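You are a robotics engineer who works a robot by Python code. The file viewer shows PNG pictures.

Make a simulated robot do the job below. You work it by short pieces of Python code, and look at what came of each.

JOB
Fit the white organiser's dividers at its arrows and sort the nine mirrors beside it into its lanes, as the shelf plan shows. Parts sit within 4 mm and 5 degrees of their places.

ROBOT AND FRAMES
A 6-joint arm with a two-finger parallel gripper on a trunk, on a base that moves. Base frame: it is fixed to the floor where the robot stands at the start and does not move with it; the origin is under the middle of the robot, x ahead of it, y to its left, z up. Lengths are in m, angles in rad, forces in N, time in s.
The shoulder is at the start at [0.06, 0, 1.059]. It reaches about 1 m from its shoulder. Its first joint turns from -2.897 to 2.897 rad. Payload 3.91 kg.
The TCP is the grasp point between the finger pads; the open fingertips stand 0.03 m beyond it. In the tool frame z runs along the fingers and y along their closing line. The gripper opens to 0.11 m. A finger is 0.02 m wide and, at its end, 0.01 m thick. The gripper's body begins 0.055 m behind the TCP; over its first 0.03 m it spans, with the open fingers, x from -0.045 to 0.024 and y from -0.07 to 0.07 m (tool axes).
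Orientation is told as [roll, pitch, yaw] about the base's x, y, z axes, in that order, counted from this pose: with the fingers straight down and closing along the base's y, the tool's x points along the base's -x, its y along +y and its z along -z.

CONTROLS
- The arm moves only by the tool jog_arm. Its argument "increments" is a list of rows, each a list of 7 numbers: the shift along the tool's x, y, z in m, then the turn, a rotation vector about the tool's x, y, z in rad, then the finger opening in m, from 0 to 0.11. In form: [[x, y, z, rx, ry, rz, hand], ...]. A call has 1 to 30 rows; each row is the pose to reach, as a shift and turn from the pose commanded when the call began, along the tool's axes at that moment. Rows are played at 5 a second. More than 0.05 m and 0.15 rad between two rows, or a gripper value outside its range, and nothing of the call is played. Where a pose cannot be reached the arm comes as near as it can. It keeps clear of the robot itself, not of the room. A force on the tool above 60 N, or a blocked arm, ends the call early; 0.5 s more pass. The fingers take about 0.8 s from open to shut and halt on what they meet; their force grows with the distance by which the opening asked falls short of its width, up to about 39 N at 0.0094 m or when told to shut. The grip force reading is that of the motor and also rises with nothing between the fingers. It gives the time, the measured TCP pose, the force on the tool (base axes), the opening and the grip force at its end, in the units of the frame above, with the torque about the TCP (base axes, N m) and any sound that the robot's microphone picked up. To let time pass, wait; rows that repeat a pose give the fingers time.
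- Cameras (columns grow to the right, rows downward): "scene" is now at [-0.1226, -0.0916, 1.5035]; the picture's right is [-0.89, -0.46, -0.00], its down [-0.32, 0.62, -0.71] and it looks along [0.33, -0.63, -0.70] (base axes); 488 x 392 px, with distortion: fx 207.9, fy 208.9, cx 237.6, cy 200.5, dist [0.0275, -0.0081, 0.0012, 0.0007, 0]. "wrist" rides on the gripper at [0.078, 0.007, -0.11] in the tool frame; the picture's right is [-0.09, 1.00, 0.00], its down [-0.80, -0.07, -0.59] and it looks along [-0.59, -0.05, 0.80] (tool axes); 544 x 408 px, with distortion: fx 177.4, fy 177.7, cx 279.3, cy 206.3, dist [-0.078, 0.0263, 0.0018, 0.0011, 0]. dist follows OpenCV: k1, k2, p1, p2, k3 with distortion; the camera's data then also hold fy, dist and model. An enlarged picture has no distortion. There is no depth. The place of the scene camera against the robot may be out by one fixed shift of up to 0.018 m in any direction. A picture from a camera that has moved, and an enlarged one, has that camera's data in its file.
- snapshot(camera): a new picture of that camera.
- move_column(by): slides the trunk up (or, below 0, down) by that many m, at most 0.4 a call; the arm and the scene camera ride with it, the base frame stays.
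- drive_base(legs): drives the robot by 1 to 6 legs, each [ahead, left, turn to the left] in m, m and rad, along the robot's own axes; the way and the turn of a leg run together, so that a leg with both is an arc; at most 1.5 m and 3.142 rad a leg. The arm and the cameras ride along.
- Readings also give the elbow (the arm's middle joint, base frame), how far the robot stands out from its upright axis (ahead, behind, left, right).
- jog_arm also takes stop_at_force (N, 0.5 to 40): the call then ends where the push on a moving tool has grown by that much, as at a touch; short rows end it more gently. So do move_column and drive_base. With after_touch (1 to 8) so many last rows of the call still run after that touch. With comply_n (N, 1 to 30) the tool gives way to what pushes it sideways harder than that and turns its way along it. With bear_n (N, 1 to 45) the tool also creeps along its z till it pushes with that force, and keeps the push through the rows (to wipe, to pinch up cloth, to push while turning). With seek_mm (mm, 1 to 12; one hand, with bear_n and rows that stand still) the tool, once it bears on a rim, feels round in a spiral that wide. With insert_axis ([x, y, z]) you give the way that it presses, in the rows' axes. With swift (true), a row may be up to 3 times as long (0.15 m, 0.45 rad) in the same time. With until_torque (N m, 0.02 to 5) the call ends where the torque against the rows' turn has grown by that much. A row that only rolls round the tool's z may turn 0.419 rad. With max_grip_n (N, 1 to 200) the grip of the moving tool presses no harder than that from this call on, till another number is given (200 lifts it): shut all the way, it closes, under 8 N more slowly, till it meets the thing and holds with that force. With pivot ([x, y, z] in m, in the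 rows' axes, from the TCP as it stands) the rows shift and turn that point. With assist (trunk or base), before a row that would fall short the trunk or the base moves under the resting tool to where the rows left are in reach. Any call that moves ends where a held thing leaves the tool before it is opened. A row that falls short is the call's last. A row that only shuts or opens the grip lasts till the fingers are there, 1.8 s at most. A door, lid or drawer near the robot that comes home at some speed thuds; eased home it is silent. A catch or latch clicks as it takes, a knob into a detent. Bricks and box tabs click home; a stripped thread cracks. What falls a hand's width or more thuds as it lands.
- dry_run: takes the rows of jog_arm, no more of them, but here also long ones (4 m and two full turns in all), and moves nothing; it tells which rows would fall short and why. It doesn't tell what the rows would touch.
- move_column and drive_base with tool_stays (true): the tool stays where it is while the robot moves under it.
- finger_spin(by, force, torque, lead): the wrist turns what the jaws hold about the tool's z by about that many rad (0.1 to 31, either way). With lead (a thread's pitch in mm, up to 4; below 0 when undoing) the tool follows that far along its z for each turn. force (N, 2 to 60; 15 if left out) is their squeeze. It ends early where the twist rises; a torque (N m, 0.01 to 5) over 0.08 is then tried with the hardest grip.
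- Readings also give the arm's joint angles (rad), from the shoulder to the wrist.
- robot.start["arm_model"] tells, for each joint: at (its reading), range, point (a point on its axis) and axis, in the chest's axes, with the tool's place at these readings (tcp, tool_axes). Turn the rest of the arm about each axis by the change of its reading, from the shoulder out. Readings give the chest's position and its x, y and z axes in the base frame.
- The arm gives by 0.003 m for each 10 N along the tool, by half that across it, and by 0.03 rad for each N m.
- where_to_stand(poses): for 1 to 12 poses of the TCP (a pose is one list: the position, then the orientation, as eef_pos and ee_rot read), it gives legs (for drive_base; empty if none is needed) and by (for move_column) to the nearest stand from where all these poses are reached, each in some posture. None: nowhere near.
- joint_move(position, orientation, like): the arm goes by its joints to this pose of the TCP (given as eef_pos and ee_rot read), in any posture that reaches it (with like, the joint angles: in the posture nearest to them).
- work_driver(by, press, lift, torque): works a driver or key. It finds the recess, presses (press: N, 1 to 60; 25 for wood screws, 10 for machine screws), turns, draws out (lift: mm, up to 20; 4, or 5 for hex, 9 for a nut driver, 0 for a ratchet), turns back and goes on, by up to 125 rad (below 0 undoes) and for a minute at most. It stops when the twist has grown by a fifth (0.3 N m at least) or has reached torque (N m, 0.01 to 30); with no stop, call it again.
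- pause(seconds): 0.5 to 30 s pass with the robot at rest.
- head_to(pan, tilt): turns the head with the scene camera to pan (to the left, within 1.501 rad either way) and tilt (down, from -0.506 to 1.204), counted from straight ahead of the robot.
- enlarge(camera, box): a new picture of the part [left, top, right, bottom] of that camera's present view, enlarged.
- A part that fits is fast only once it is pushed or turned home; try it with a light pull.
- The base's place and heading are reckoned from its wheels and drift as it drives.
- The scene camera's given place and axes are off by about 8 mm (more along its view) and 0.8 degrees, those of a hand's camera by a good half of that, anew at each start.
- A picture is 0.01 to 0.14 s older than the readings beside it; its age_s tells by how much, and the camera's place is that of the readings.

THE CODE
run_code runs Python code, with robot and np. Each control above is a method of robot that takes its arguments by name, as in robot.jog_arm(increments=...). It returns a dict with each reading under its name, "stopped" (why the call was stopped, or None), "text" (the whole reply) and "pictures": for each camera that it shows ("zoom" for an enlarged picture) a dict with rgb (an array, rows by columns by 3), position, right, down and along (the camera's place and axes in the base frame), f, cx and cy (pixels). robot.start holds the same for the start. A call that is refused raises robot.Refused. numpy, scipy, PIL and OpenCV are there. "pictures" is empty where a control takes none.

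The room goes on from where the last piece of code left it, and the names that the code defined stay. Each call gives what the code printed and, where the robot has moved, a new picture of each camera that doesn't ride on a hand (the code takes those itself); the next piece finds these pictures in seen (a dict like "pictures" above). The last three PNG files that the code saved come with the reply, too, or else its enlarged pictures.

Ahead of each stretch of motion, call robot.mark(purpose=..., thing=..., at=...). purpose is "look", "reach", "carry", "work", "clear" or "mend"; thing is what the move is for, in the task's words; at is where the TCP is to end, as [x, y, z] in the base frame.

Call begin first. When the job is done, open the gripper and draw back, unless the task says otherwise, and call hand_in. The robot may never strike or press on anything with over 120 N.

Request:
begin()

```text
The code runs in /workdir/runs/start0.
clock: 0.0
eef_pos: [0.2863, -0.2802, 1.1754]
ee_rot: [-0.001, 0.001, 0.0]
contact_force: [0.7, -0.4, 0.1]
ft_torque: [0.02, -0.03, 0.0]
width: 0.1097
grasp_force: 0.1
joint angles: [0.71, 0.134, 0.0, 1.606, 0.0, 1.401, -0.71]
elbow: [0.0635, -0.0059, 1.491]
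trunk travel left (down, up): [-0.474, 0.066]
robot x, y, heading: [0.0005, -0.0013, -0.0]
stands out: [0.379, 0.28, 0.28, 0.351]
chest position: [0.0002, 0.0001, 1.0588]
chest axes: [[1.0, 0.0, 0.0], [0.0, 1.0, 0.0006], [0.0, -0.0006, 1.0]]
head pan, tilt: [-1.089, 0.773]
at 0 s; pictures: scene
```

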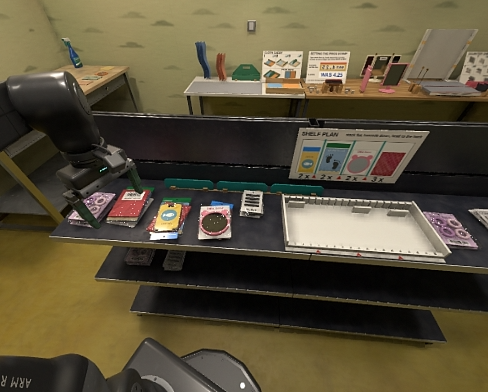

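```python
from PIL import Image
import cv2, json
print(robot.start.keys())
print(robot.start['arm_model'])
p=robot.start['pictures']['scene']
print({k:v for k,v in p.items() if k!='rgb'})
def sv(p,n): Image.fromarray(p['rgb']).save(n)
z1=robot.enlarge(camera='scene',box=[280,115,440,195])
z2=robot.enlarge(camera='scene',box=[270,180,470,280])
z3=robot.enlarge(camera='scene',box=[130,165,290,260])
for z in (z1,z2,z3):
    print(z['pictures']['zoom']['rgb'].shape,{k:v for k,v in z['pictures']['zoom'].items() if k!='rgb'})
```

```text
dict_keys(['stopped', 'text', 'clock', 'eef_pos', 'ee_rot', 'contact_force', 'ft_torque', 'width', 'grasp_force', 'joint angles', 'elbow', 'trunk travel left (down, up)', 'robot x, y, heading', 'stands out', 'chest position', 'chest axes', 'head pan, tilt', 'pictures', 'arm_model'])
{'at': [0.70983, 0.13491, 0.0, 1.6057, 0.0, 1.4008, -0.70983], 'range': [[-2.86234, 2.86234], [-1.46608, 2.05949], [0.0, 0.0], [0.03491, 2.6529], [-2.86234, 2.86234], [-2.00713, 2.00713], [-3.00197, 3.00197]], 'point': [[0.06, 0.0006, -0.1799], [0.0599, 0.0007, 0.0001], [0.0731, -0.0106, 0.128], [0.0662, -0.0045, 0.4329], [0.1459, -0.073, 0.3642], [0.2865, -0.2796, 0.323], [0.2865, -0.2797, 0.253]], 'axis': [[0.0, -0.0006, -1.0], [0.6517, 0.7585, -0.0005], [0.0, 0.0, 0.0], [0.6517, 0.7585, -0.0005], [0.7476, -0.6424, -0.1686], [0.6517, 0.7585, -0.0005], [0.0001, -0.0007, -1.0]], 'slides': [False, False, False, False, False, False, False], 'tcp': [0.2865, -0.2798, 0.118], 'tool_axes': [[-1.0, 0.0, -0.0001], [0.0, 1.0, -0.0007], [0.0001, -0.0007, -1.0]]}
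{'position': array([-0.1226, -0.0916,  1.5035]), 'right': array([-8.863e-01, -4.631e-01, -3.000e-04]), 'down': array([-0.3236,  0.6197, -0.715 ]), 'along': array([ 0.3313, -0.6336, -0.6991]), 'f': 207.9, 'cx': 237.6, 'cy': 200.5, 'fy': 208.9, 'dist': array([ 0.0275, -0.0081,  0.0012,  0.0007,  0.    ]), 'model': 'radial', 'age_s': 0.025}
(392, 488, 3) {'position': array([-0.1226, -0.0916,  1.5035]), 'right': array([-8.863e-01, -4.631e-01, -3.000e-04]), 'down': array([-0.3236,  0.6197, -0.715 ]), 'along': array([ 0.3313, -0.6336, -0.6991]), 'f': 649.4, 'cx': -132.0, 'cy': 336.6, 'age_s': 0.025}
(392, 488, 3) {'position': array([-0.1226, -0.0916,  1.5035]), 'right': array([-8.863e-01, -4.631e-01, -3.000e-04]), 'down': array([-0.3236,  0.6197, -0.715 ]), 'along': array([ 0.3313, -0.6336, -0.6991]), 'f': 520.7, 'cx': -80.8, 'cy': 122.8, 'age_s': 0.025}
(392, 488, 3) {'position': array([-0.1226, -0.0916,  1.5035]), 'right': array([-8.863e-01, -4.631e-01, -3.000e-04]), 'down': array([-0.3236,  0.6197, -0.715 ]), 'along': array([ 0.3313, -0.6336, -0.6991]), 'f': 636.9, 'cx': 327.7, 'cy': 159.5, 'age_s': 0.025}
at 0 s; pictures: 002_zoom.png, 003_zoom.png, 004_zoom.png
```

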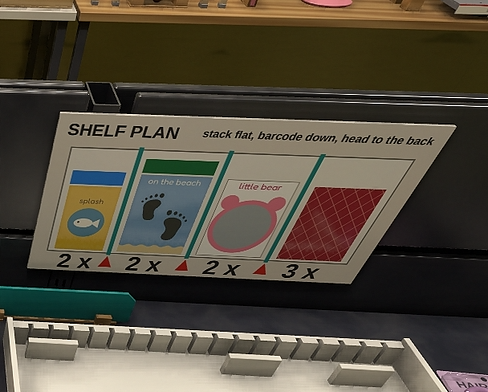

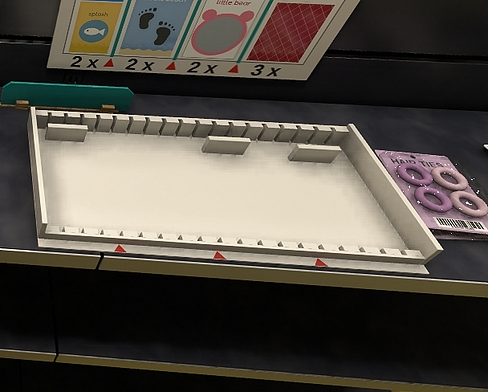

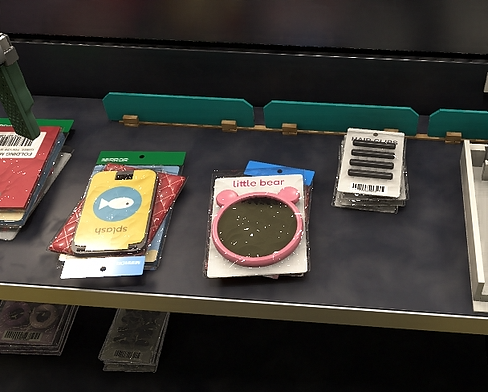

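```python
def zoom(box,cam='scene',name=None,scale=2):
    z=robot.enlarge(camera=cam,box=box)['pictures']['zoom']
    if name:
        im=cv2.resize(z['rgb'],None,fx=scale,fy=scale,interpolation=cv2.INTER_CUBIC)
        Image.fromarray(im).save(name)
    return z
za=zoom([90,175,170,240],name='a.png')
zb=zoom([135,185,210,245],name='b.png')
zc=zoom([185,185,265,245],name='c.png')
```

```text
at 0 s; pictures: a.png, b.png, c.png
```

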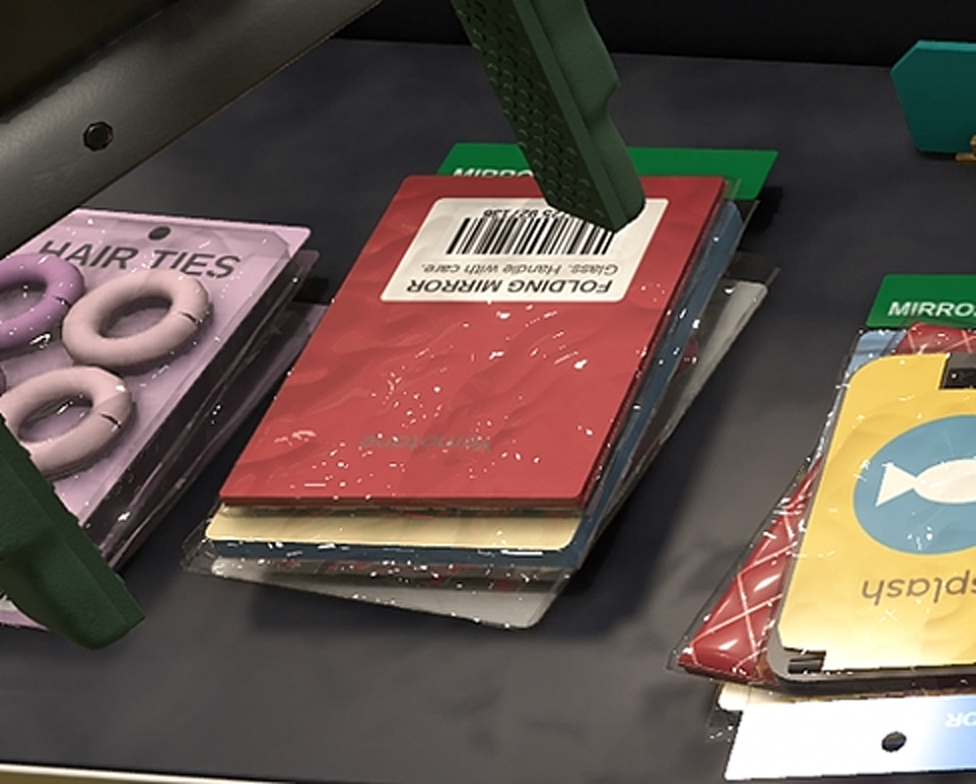

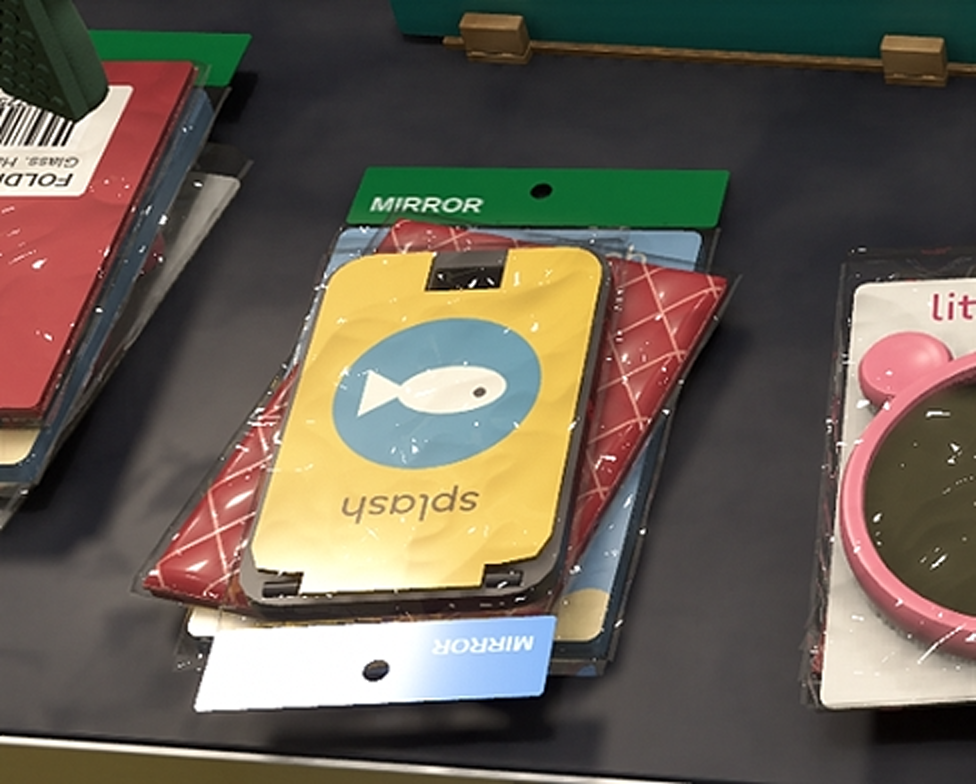

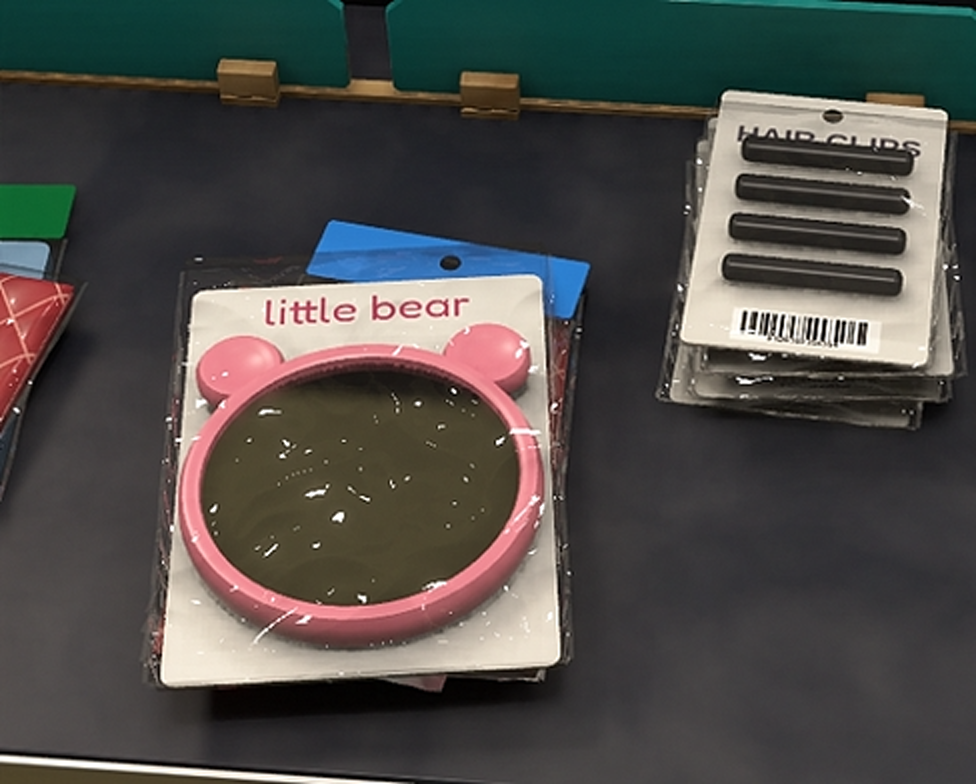

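```python
w=robot.snapshot(camera='wrist')
p=w['pictures']['wrist']
print({k:v for k,v in p.items() if k!='rgb'})
Image.fromarray(cv2.resize(p['rgb'],None,fx=2,fy=2,interpolation=cv2.INTER_CUBIC)).save('w.png')
s=robot.snapshot(camera='scene')['pictures']['scene']
Image.fromarray(cv2.resize(s['rgb'],None,fx=2.5,fy=2.5,interpolation=cv2.INTER_CUBIC)).save('s.png')
w0=p; s0=s
```

```text
{'position': array([ 0.2088, -0.2725,  1.2853]), 'right': array([0.0884, 0.9961, 0.0017]), 'down': array([ 0.8017, -0.0721,  0.5934]), 'along': array([ 0.5913, -0.0511, -0.8049]), 'f': 177.4, 'cx': 279.3, 'cy': 206.3, 'fy': 177.7, 'dist': array([-0.078 ,  0.0263,  0.0018,  0.0011,  0.    ]), 'model': 'radial', 'age_s': 0.038}
at 0 s; pictures: w.png, s.png
```

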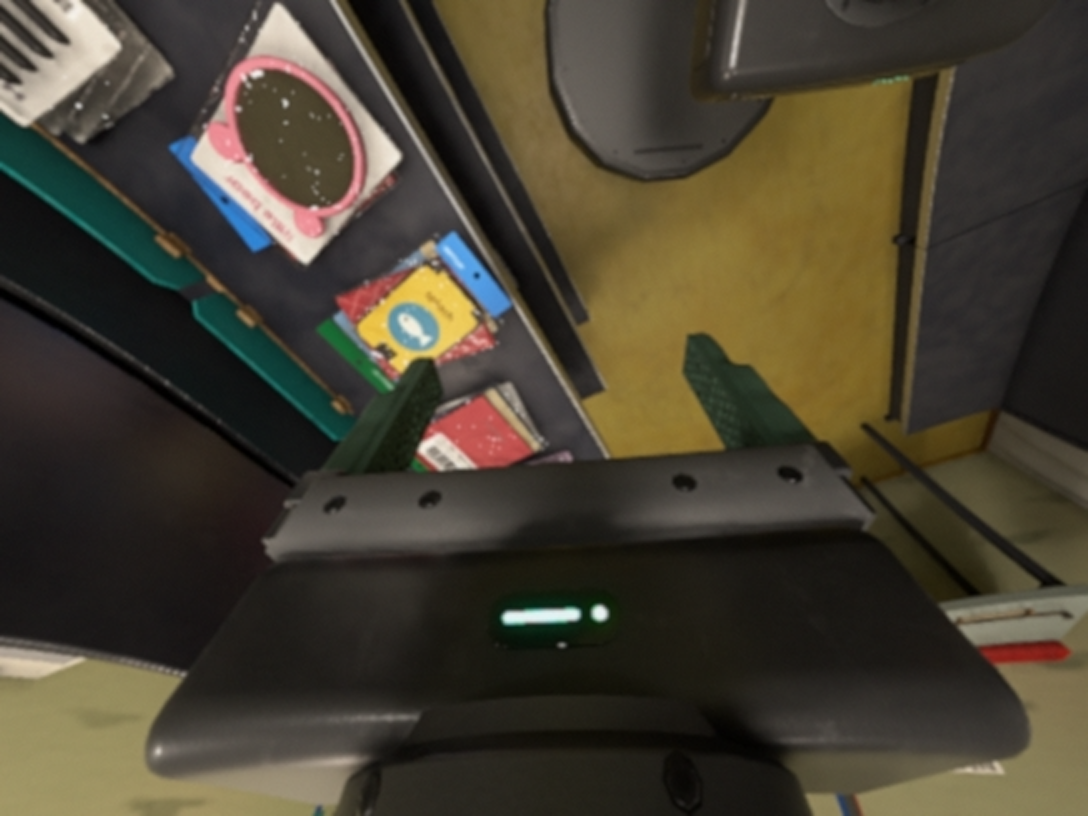

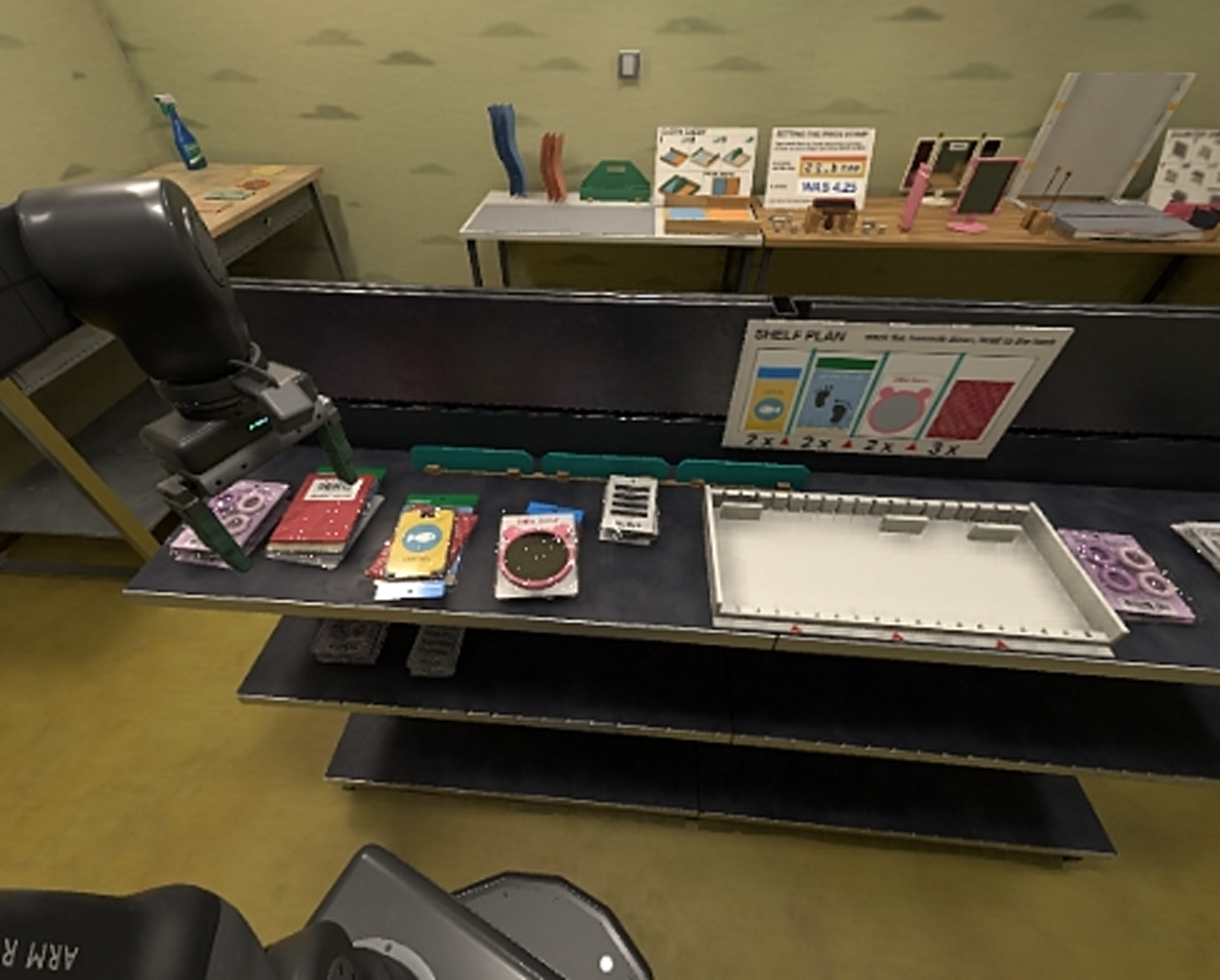

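```python
wa=zoom([70,0,230,140],cam='wrist',name='a.png')
wb=zoom([145,105,275,205],cam='wrist',name='b.png')
wc=zoom([0,40,200,230],cam='wrist',name='c.png')
for z in (wa,wb,wc): print(z['rgb'].shape,z['f'],z['cx'],z['cy'])
```

```text
(410, 544, 3) 476.0 638.5 590.5
(410, 544, 3) 684.7 555.0 414.5
(410, 544, 3) 359.9 645.0 359.3
at 0 s; pictures: a.png, b.png, c.png
```

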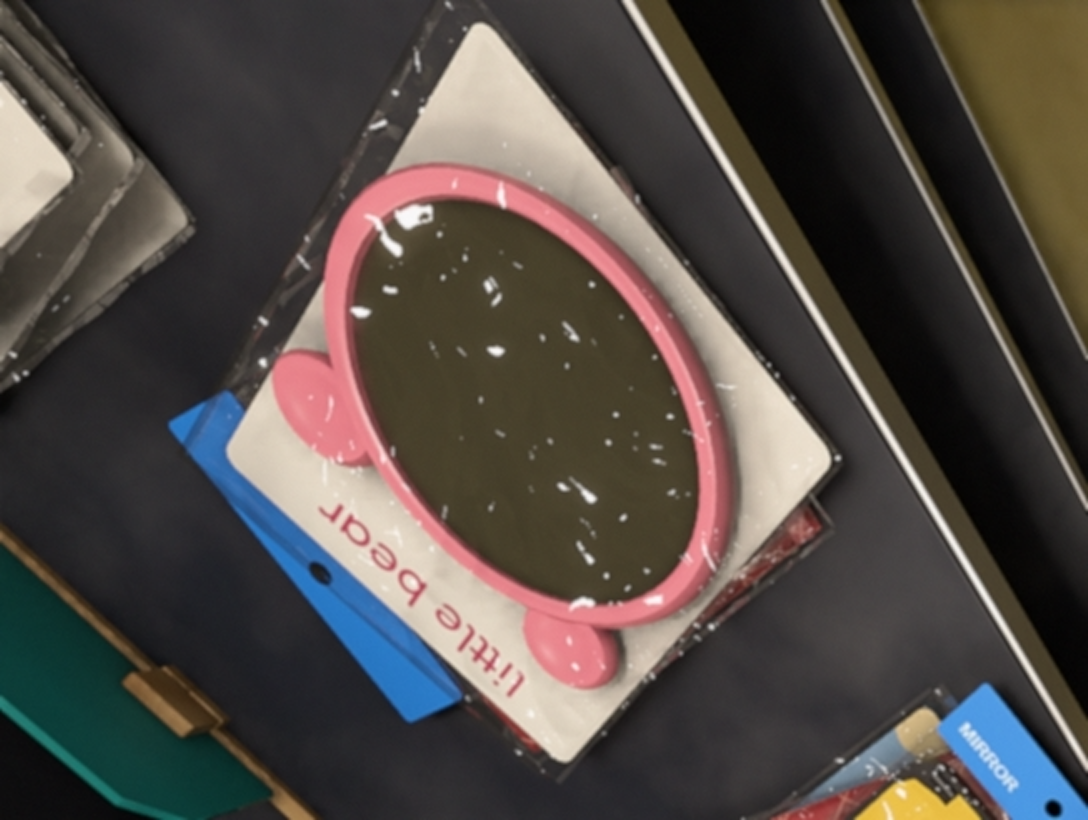

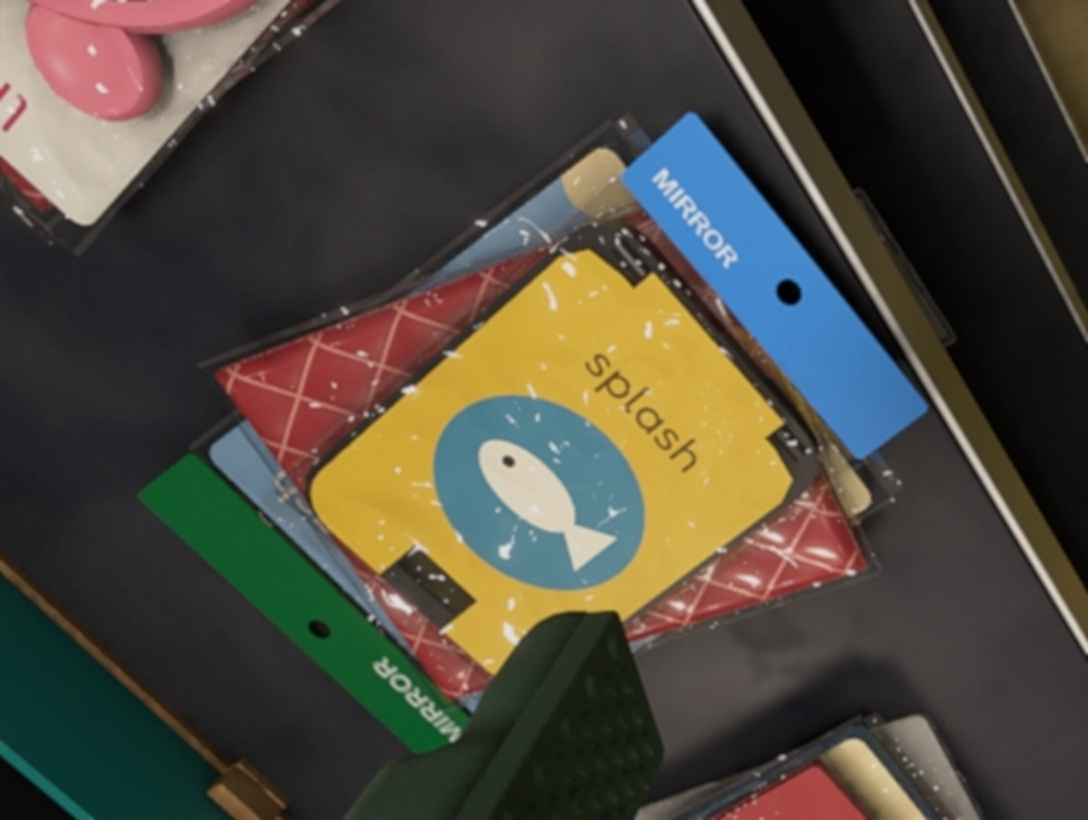

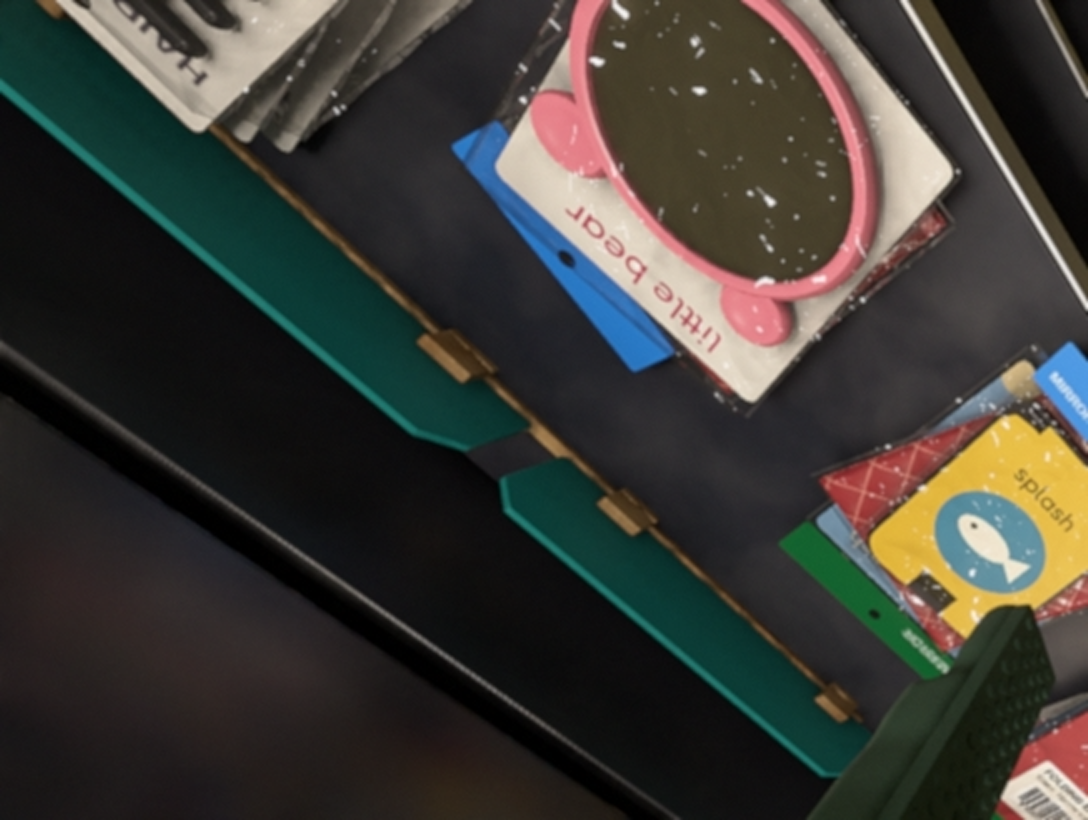

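```python
def ray(p,u,v,s=1):
    # pixel in an image upscaled by s
    u=(u+0.5)/s-0.5; v=(v+0.5)/s-0.5
    if 'dist' in p:
        K=np.array([[p['f'],0,p['cx']],[0,p['fy'],p['cy']],[0,0,1.]])
        x,y=cv2.undistortPoints(np.array([[[u,v]]],float),K,np.array(p['dist']))[0,0]
    else:
        x=(u-p['cx'])/p['f']; y=(v-p['cy'])/p['f']
    d=x*np.array(p['right'])+y*np.array(p['down'])+np.array(p['along'])
    return np.array(p['position'],float),d/np.linalg.norm(d)
def tri(rs):
    A=np.zeros((3,3));b=np.zeros(3)
    for o,d in rs:
        M=np.eye(3)-np.outer(d,d);A+=M;b+=M@o
    X=np.linalg.solve(A,b)
    e=[np.linalg.norm(np.cross(X-o,d)) for o,d in rs]
    return X,max(e)
def onz(p,u,v,z,s=1):
    o,d=ray(p,u,v,s); return o+d*(z-o[2])/d[2]
np.set_printoptions(precision=4,suppress=True,linewidth=160)
pairs={'splash hole':((zb,376,670),(wb,789,292)),'fish eye':((zb,479,392),(wb,509,461)),'beach hole':((zb,541,190),(wb,319,629)),
'blue hole C':((zc,450,263),(wa,320,573)),'blue cr':((zc,590,262),(wa,168,426)),'blue cl':((zc,331,220),(wa,410,722)),
'bear fl':((zc,160,686),(wa,836,460)),'bear fr':((zc,560,665),(wa,481,17)),'bear br':((zc,542,274),(wa,224,455)),'bear bl':((zc,192,290),(wa,563,766)),
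'spl hdr l':((zb,194,712),(wb,930,408)),'spl hdr r':((zb,545,695),(wb,692,110)),'green r':((zb,730,170),(wb,137,495)),
'red br':((zb,727,278),(wb,215,372)),'red fl':((zb,143,585),(wb,868,568))}
for k,(a,b) in pairs.items():
    X,e=tri([ray(*a,2),ray(*b,2)]);print(k,X,round(e,4))
```

```text
splash hole [ 0.304  -0.3614  0.9061] 0.0051
fish eye [ 0.3371 -0.4449  0.919 ] 0.0052
beach hole [ 0.3869 -0.5275  0.9073] 0.0049
blue hole C [ 0.2055 -0.5854  0.9107] 0.0039
blue cr [ 0.1654 -0.6075  0.9096] 0.0034
blue cl [ 0.2508 -0.5837  0.9113] 0.0038
bear fl [ 0.1927 -0.406   0.9069] 0.0046
bear fr [ 0.096  -0.4637  0.9083] 0.0042
bear br [ 0.1741 -0.591   0.9147] 0.0035
bear bl [ 0.269  -0.5317  0.9175] 0.0046
spl hdr l [ 0.3409 -0.3305  0.9004] 0.005
spl hdr r [ 0.2587 -0.3753  0.9072] 0.0048
green r [ 0.3404 -0.5625  0.9065] 0.0043
red br [ 0.3069 -0.5186  0.9131] 0.0044
red fl [ 0.3929 -0.36    0.8902] 0.005
at 0 s; pictures: none, as the robot has not moved
```

```python
for nm,(u,v) in {'edge L':(124,590),'edge mid':(778,635),'edge R':(1219,672),'org FL':(712,626),'org FR':(1112,655),'back1':(420,447),'back2':(1100,490)}.items():
    print(nm,onz(s0,u,v,0.88,2.5))
o1=zoom([275,185,355,260],name='a.png')
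o2=zoom([330,190,410,265],name='b.png')
o3=zoom([380,192,460,270],name='c.png')
```

```text
edge L [ 0.693 -0.182  0.88 ]
edge mid [-0.1659 -0.5444  0.88  ]
edge R [-0.6672 -0.752   0.88  ]
org FL [-0.0826 -0.5161  0.88  ]
org FR [-0.553  -0.7178  0.88  ]
back1 [ 0.5397 -0.6348  0.88  ]
back2 [-0.5844 -1.0869  0.88  ]
at 0 s; pictures: a.png, b.png, c.png
```

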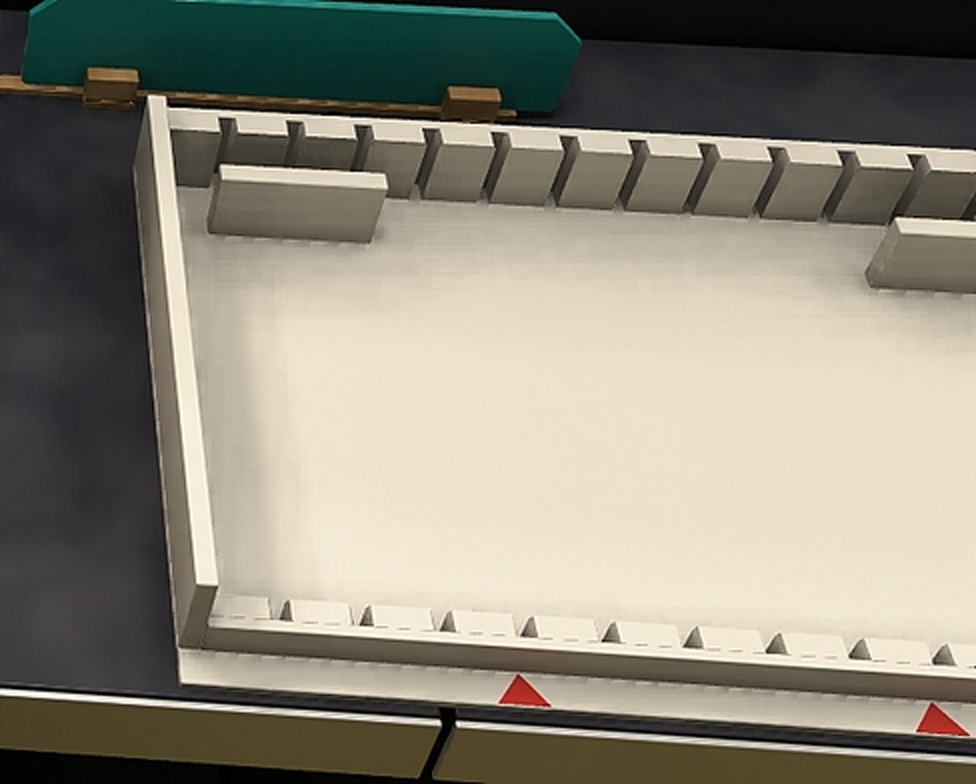

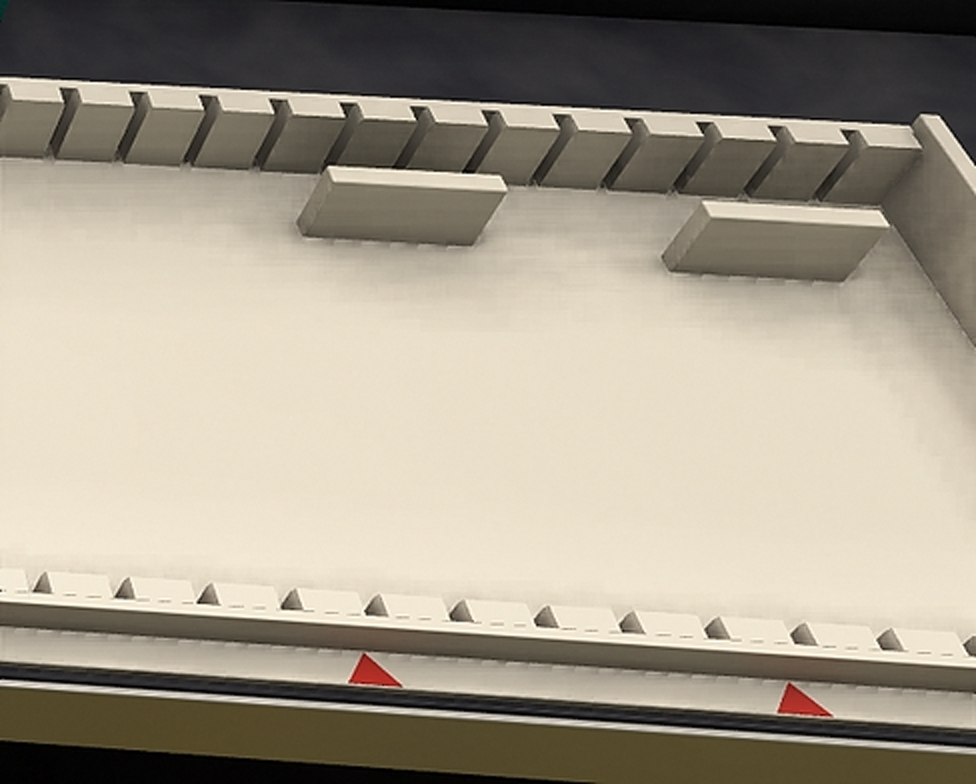

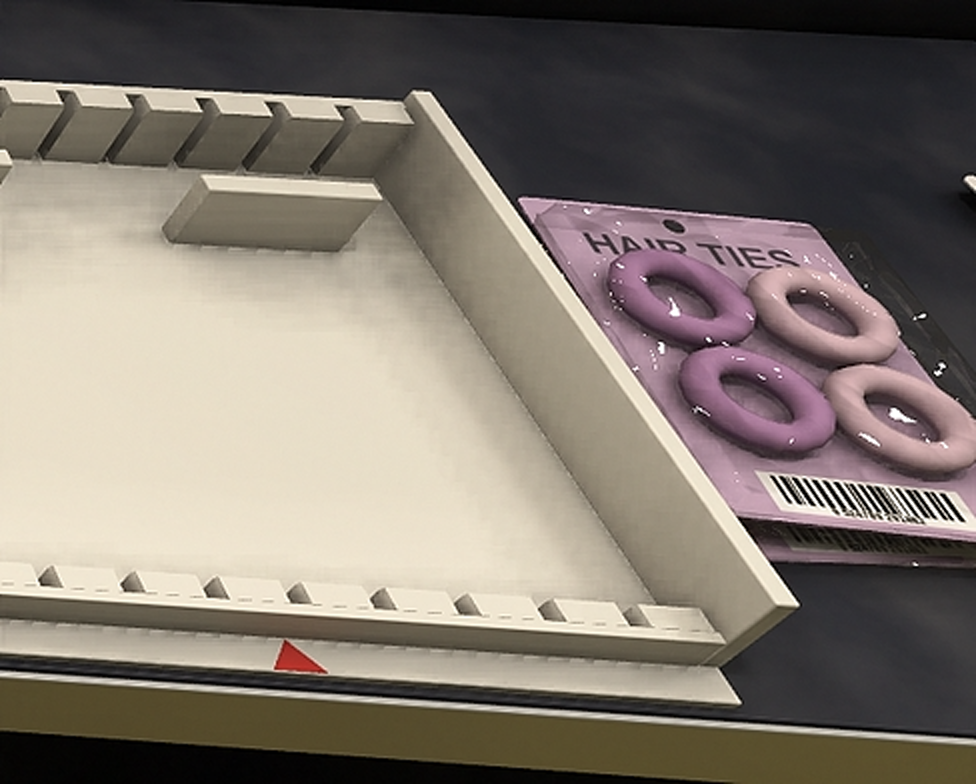

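```python
th=np.arctan2(-0.570,-1.360)
def setframe(t):
    global th,U,V,RS
    th=t;U=np.array([np.cos(th),np.sin(th),0]);V=np.array([-np.sin(th),np.cos(th),0]);RS=np.array([U,V,[0,0,1.]]).T
setframe(th)
def toS(X): return RS.T@np.array(X,float)
def toB(S): return RS@np.array(S,float)
def proj(p,X):
    X=np.asarray(X,float)-np.array(p['position'])
    x=X@np.array(p['right']);y=X@np.array(p['down']);z=X@np.array(p['along'])
    z=np.where(z<1e-3,np.nan,z)
    x=x/z;y=y/z
    if 'dist' in p:
        k1,k2,p1,p2,k3=p['dist'];r2=x*x+y*y;k=1+k1*r2+k2*r2*r2
        x,y=x*k+2*p1*x*y+p2*(r2+2*x*x),y*k+p1*(r2+2*y*y)+2*p2*x*y
        return np.stack([x*p['f']+p['cx'],y*p['fy']+p['cy']],-1)
    return np.stack([x*p['f']+p['cx'],y*p['f']+p['cy']],-1)
def ortho(ps,u0,u1,v0,v1,z,res=0.0005,name=None,grid=0.02):
    if isinstance(ps,dict): ps=[ps]
    us=np.arange(u0,u1,res);vs=np.arange(v1,v0,-res)
    uu,vv=np.meshgrid(us,vs);P=uu[...,None]*U+vv[...,None]*V+np.array([0,0,z])
    out=np.zeros(uu.shape+(3,),np.uint8)
    for p in ps:
        q=np.nan_to_num(proj(p,P),nan=-10).astype(np.float32)
        im=cv2.remap(p['rgb'],q[...,0],q[...,1],cv2.INTER_CUBIC)
        h,w=p['rgb'].shape[:2]
        m=(q[...,0]>1)&(q[...,0]<w-2)&(q[...,1]>1)&(q[...,1]<h-2)
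        out[m]=im[m]
    raw=out.copy()
    if grid:
        for g in np.arange(np.ceil(u0/grid)*grid,u1,grid):
            x=int(round((g-u0)/res));cv2.line(out,(x,0),(x,8),(0,255,255),1);cv2.putText(out,'%d'%round(g*1000),(x-12,20),0,0.35,(0,255,255),1)
            for h in np.arange(np.ceil(v0/grid)*grid,v1,grid):
                cv2.circle(out,(x,int(round((v1-h)/res))),1,(0,255,255),-1)
        for g in np.arange(np.ceil(v0/grid)*grid,v1,grid):
            y=int(round((v1-g)/res));cv2.line(out,(0,y),(8,y),(0,255,255),1);cv2.putText(out,'%d'%round(g*1000),(10,y+4),0,0.35,(0,255,255),1)
    if name: Image.fromarray(out).save(name)
    return raw
d1=zoom([160,165,240,205]);d2=zoom([215,165,295,210]);
ortho([s0,d1,d2,za,zb,zc,o1],-0.56,0.40,0.40,0.86,0.88,res=0.0008,name='a.png',grid=0.05)
ortho([s0,o1,o2,o3],0.22,0.86,0.40,0.86,0.884,res=0.0006,name='b.png',grid=0.05)
print(U,V,np.degrees(th))
```

```text
[-0.9223 -0.3865  0.    ] [ 0.3865 -0.9223  0.    ] -157.26058221657001
at 0 s; pictures: a.png, b.png
```

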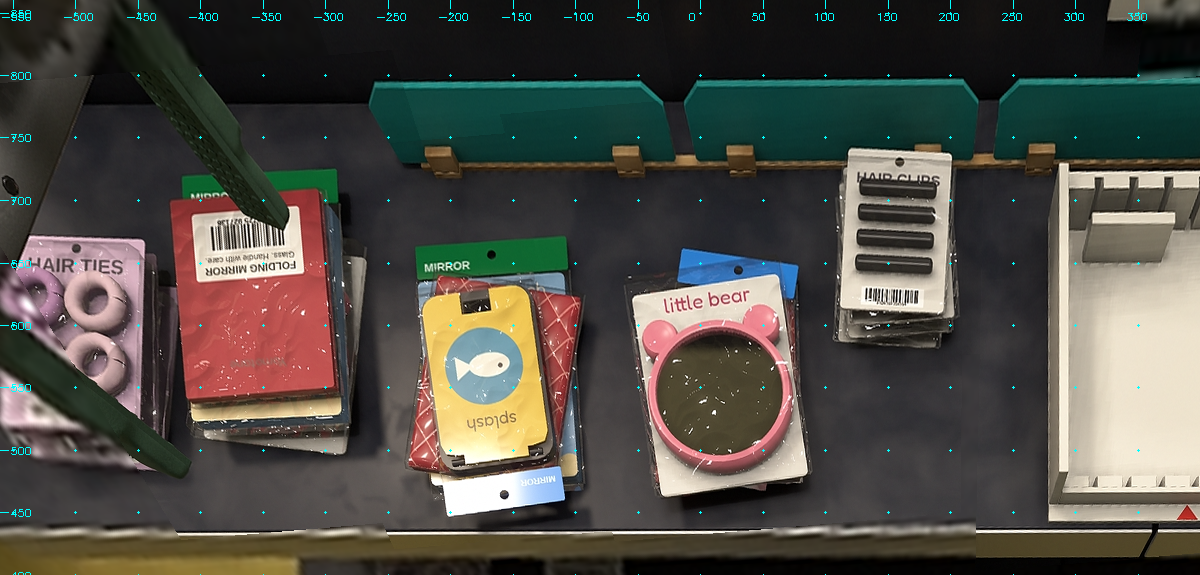

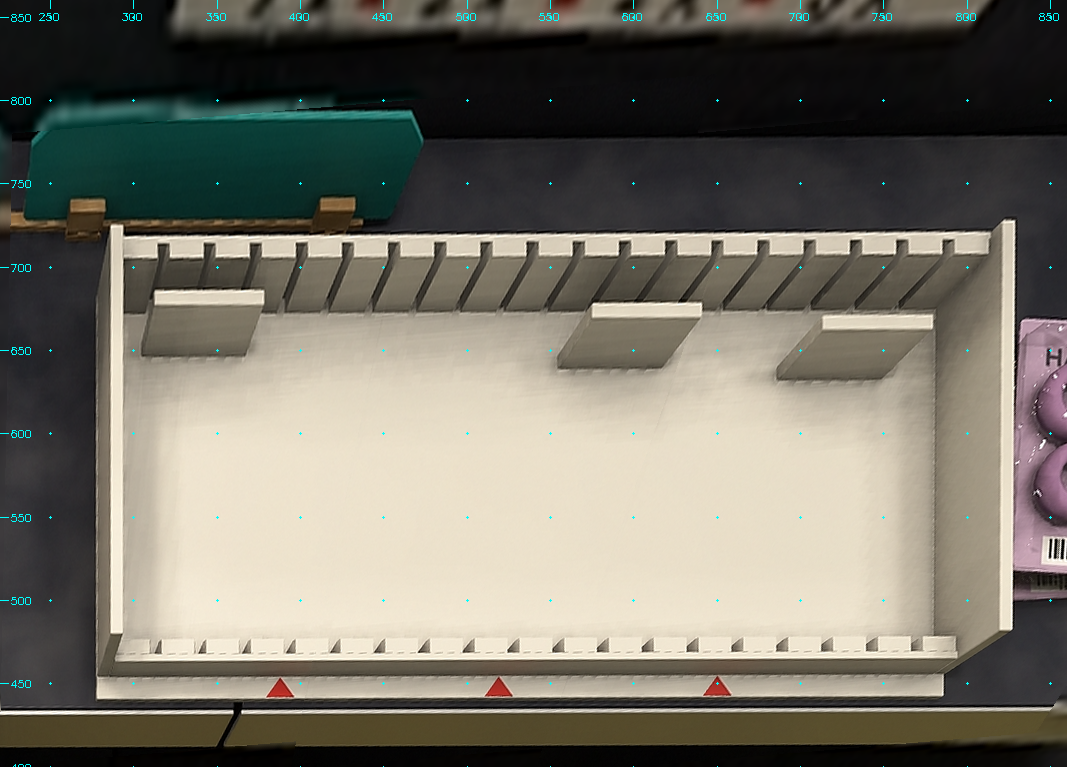

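```python
def line_vz(a,b):
    (o1_,d1_),(o2_,d2_)=a,b
    o1_,d1_,o2_,d2_=[toS(x)[1:] for x in (o1_,d1_,o2_,d2_)]
    t=np.linalg.solve(np.array([d1_,-d2_]).T,o2_-o1_)
    return o1_+t[0]*d1_
print(toS(s0['position']),toS(w0['position']))
print('panel top',line_vz(ray(s0,500,292,2.5),ray(w0,100,655,2)))
print('dark line',line_vz(ray(s0,560,412,2.5),ray(w0,130,360,2)))
print('front edge',line_vz(ray(s0,560,619,2.5),ray(w0,450,190,2)))
print('div top',line_vz(ray(s0,470,449,2.5),ray(wc,670,648,2)))
print('shelf back',line_vz(ray(zc,366,5,2),ray(wc,485,463,2)))
zoom([335,135,415,190],name='a.png');zoom([290,130,370,190],name='b.png');zoom([240,105,360,200],name='c.png');
```

```text
[0.1485 0.0371 1.5035] [-0.0872  0.332   1.2853]
panel top [0.8041 1.1794]
dark line [0.7625 0.9982]
front edge [0.4392 0.8767]
div top [0.8933 0.8003]
shelf back [0.8314 0.8361]
at 0 s; pictures: a.png, b.png, c.png
```

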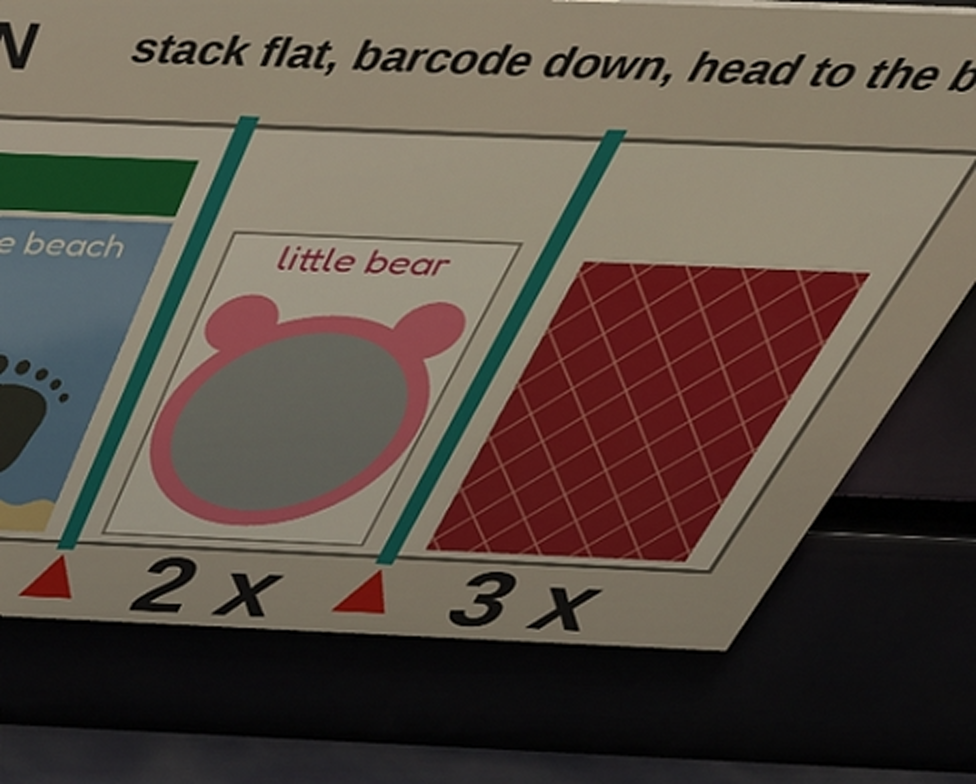

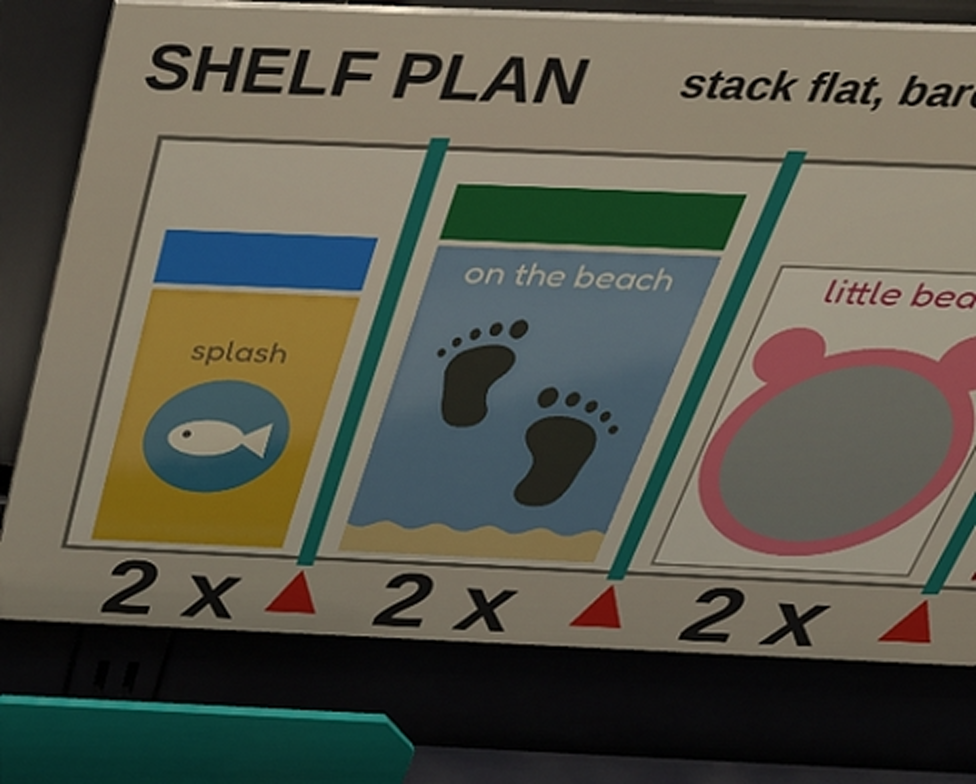

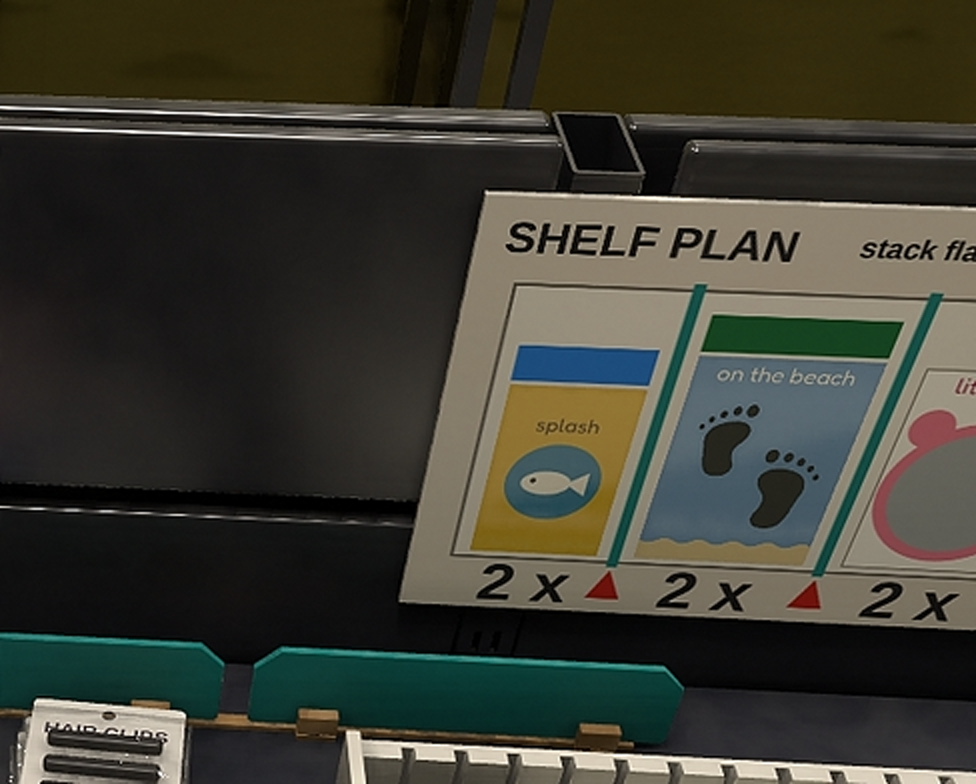

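```python
g1=zoom([45,130,165,235],name='a.png')
g2=zoom([150,150,260,260],cam='wrist',name='b.png')
g3=zoom([320,150,450,270],cam='wrist',name='c.png')
```

```text
at 0 s; pictures: a.png, b.png, c.png
```

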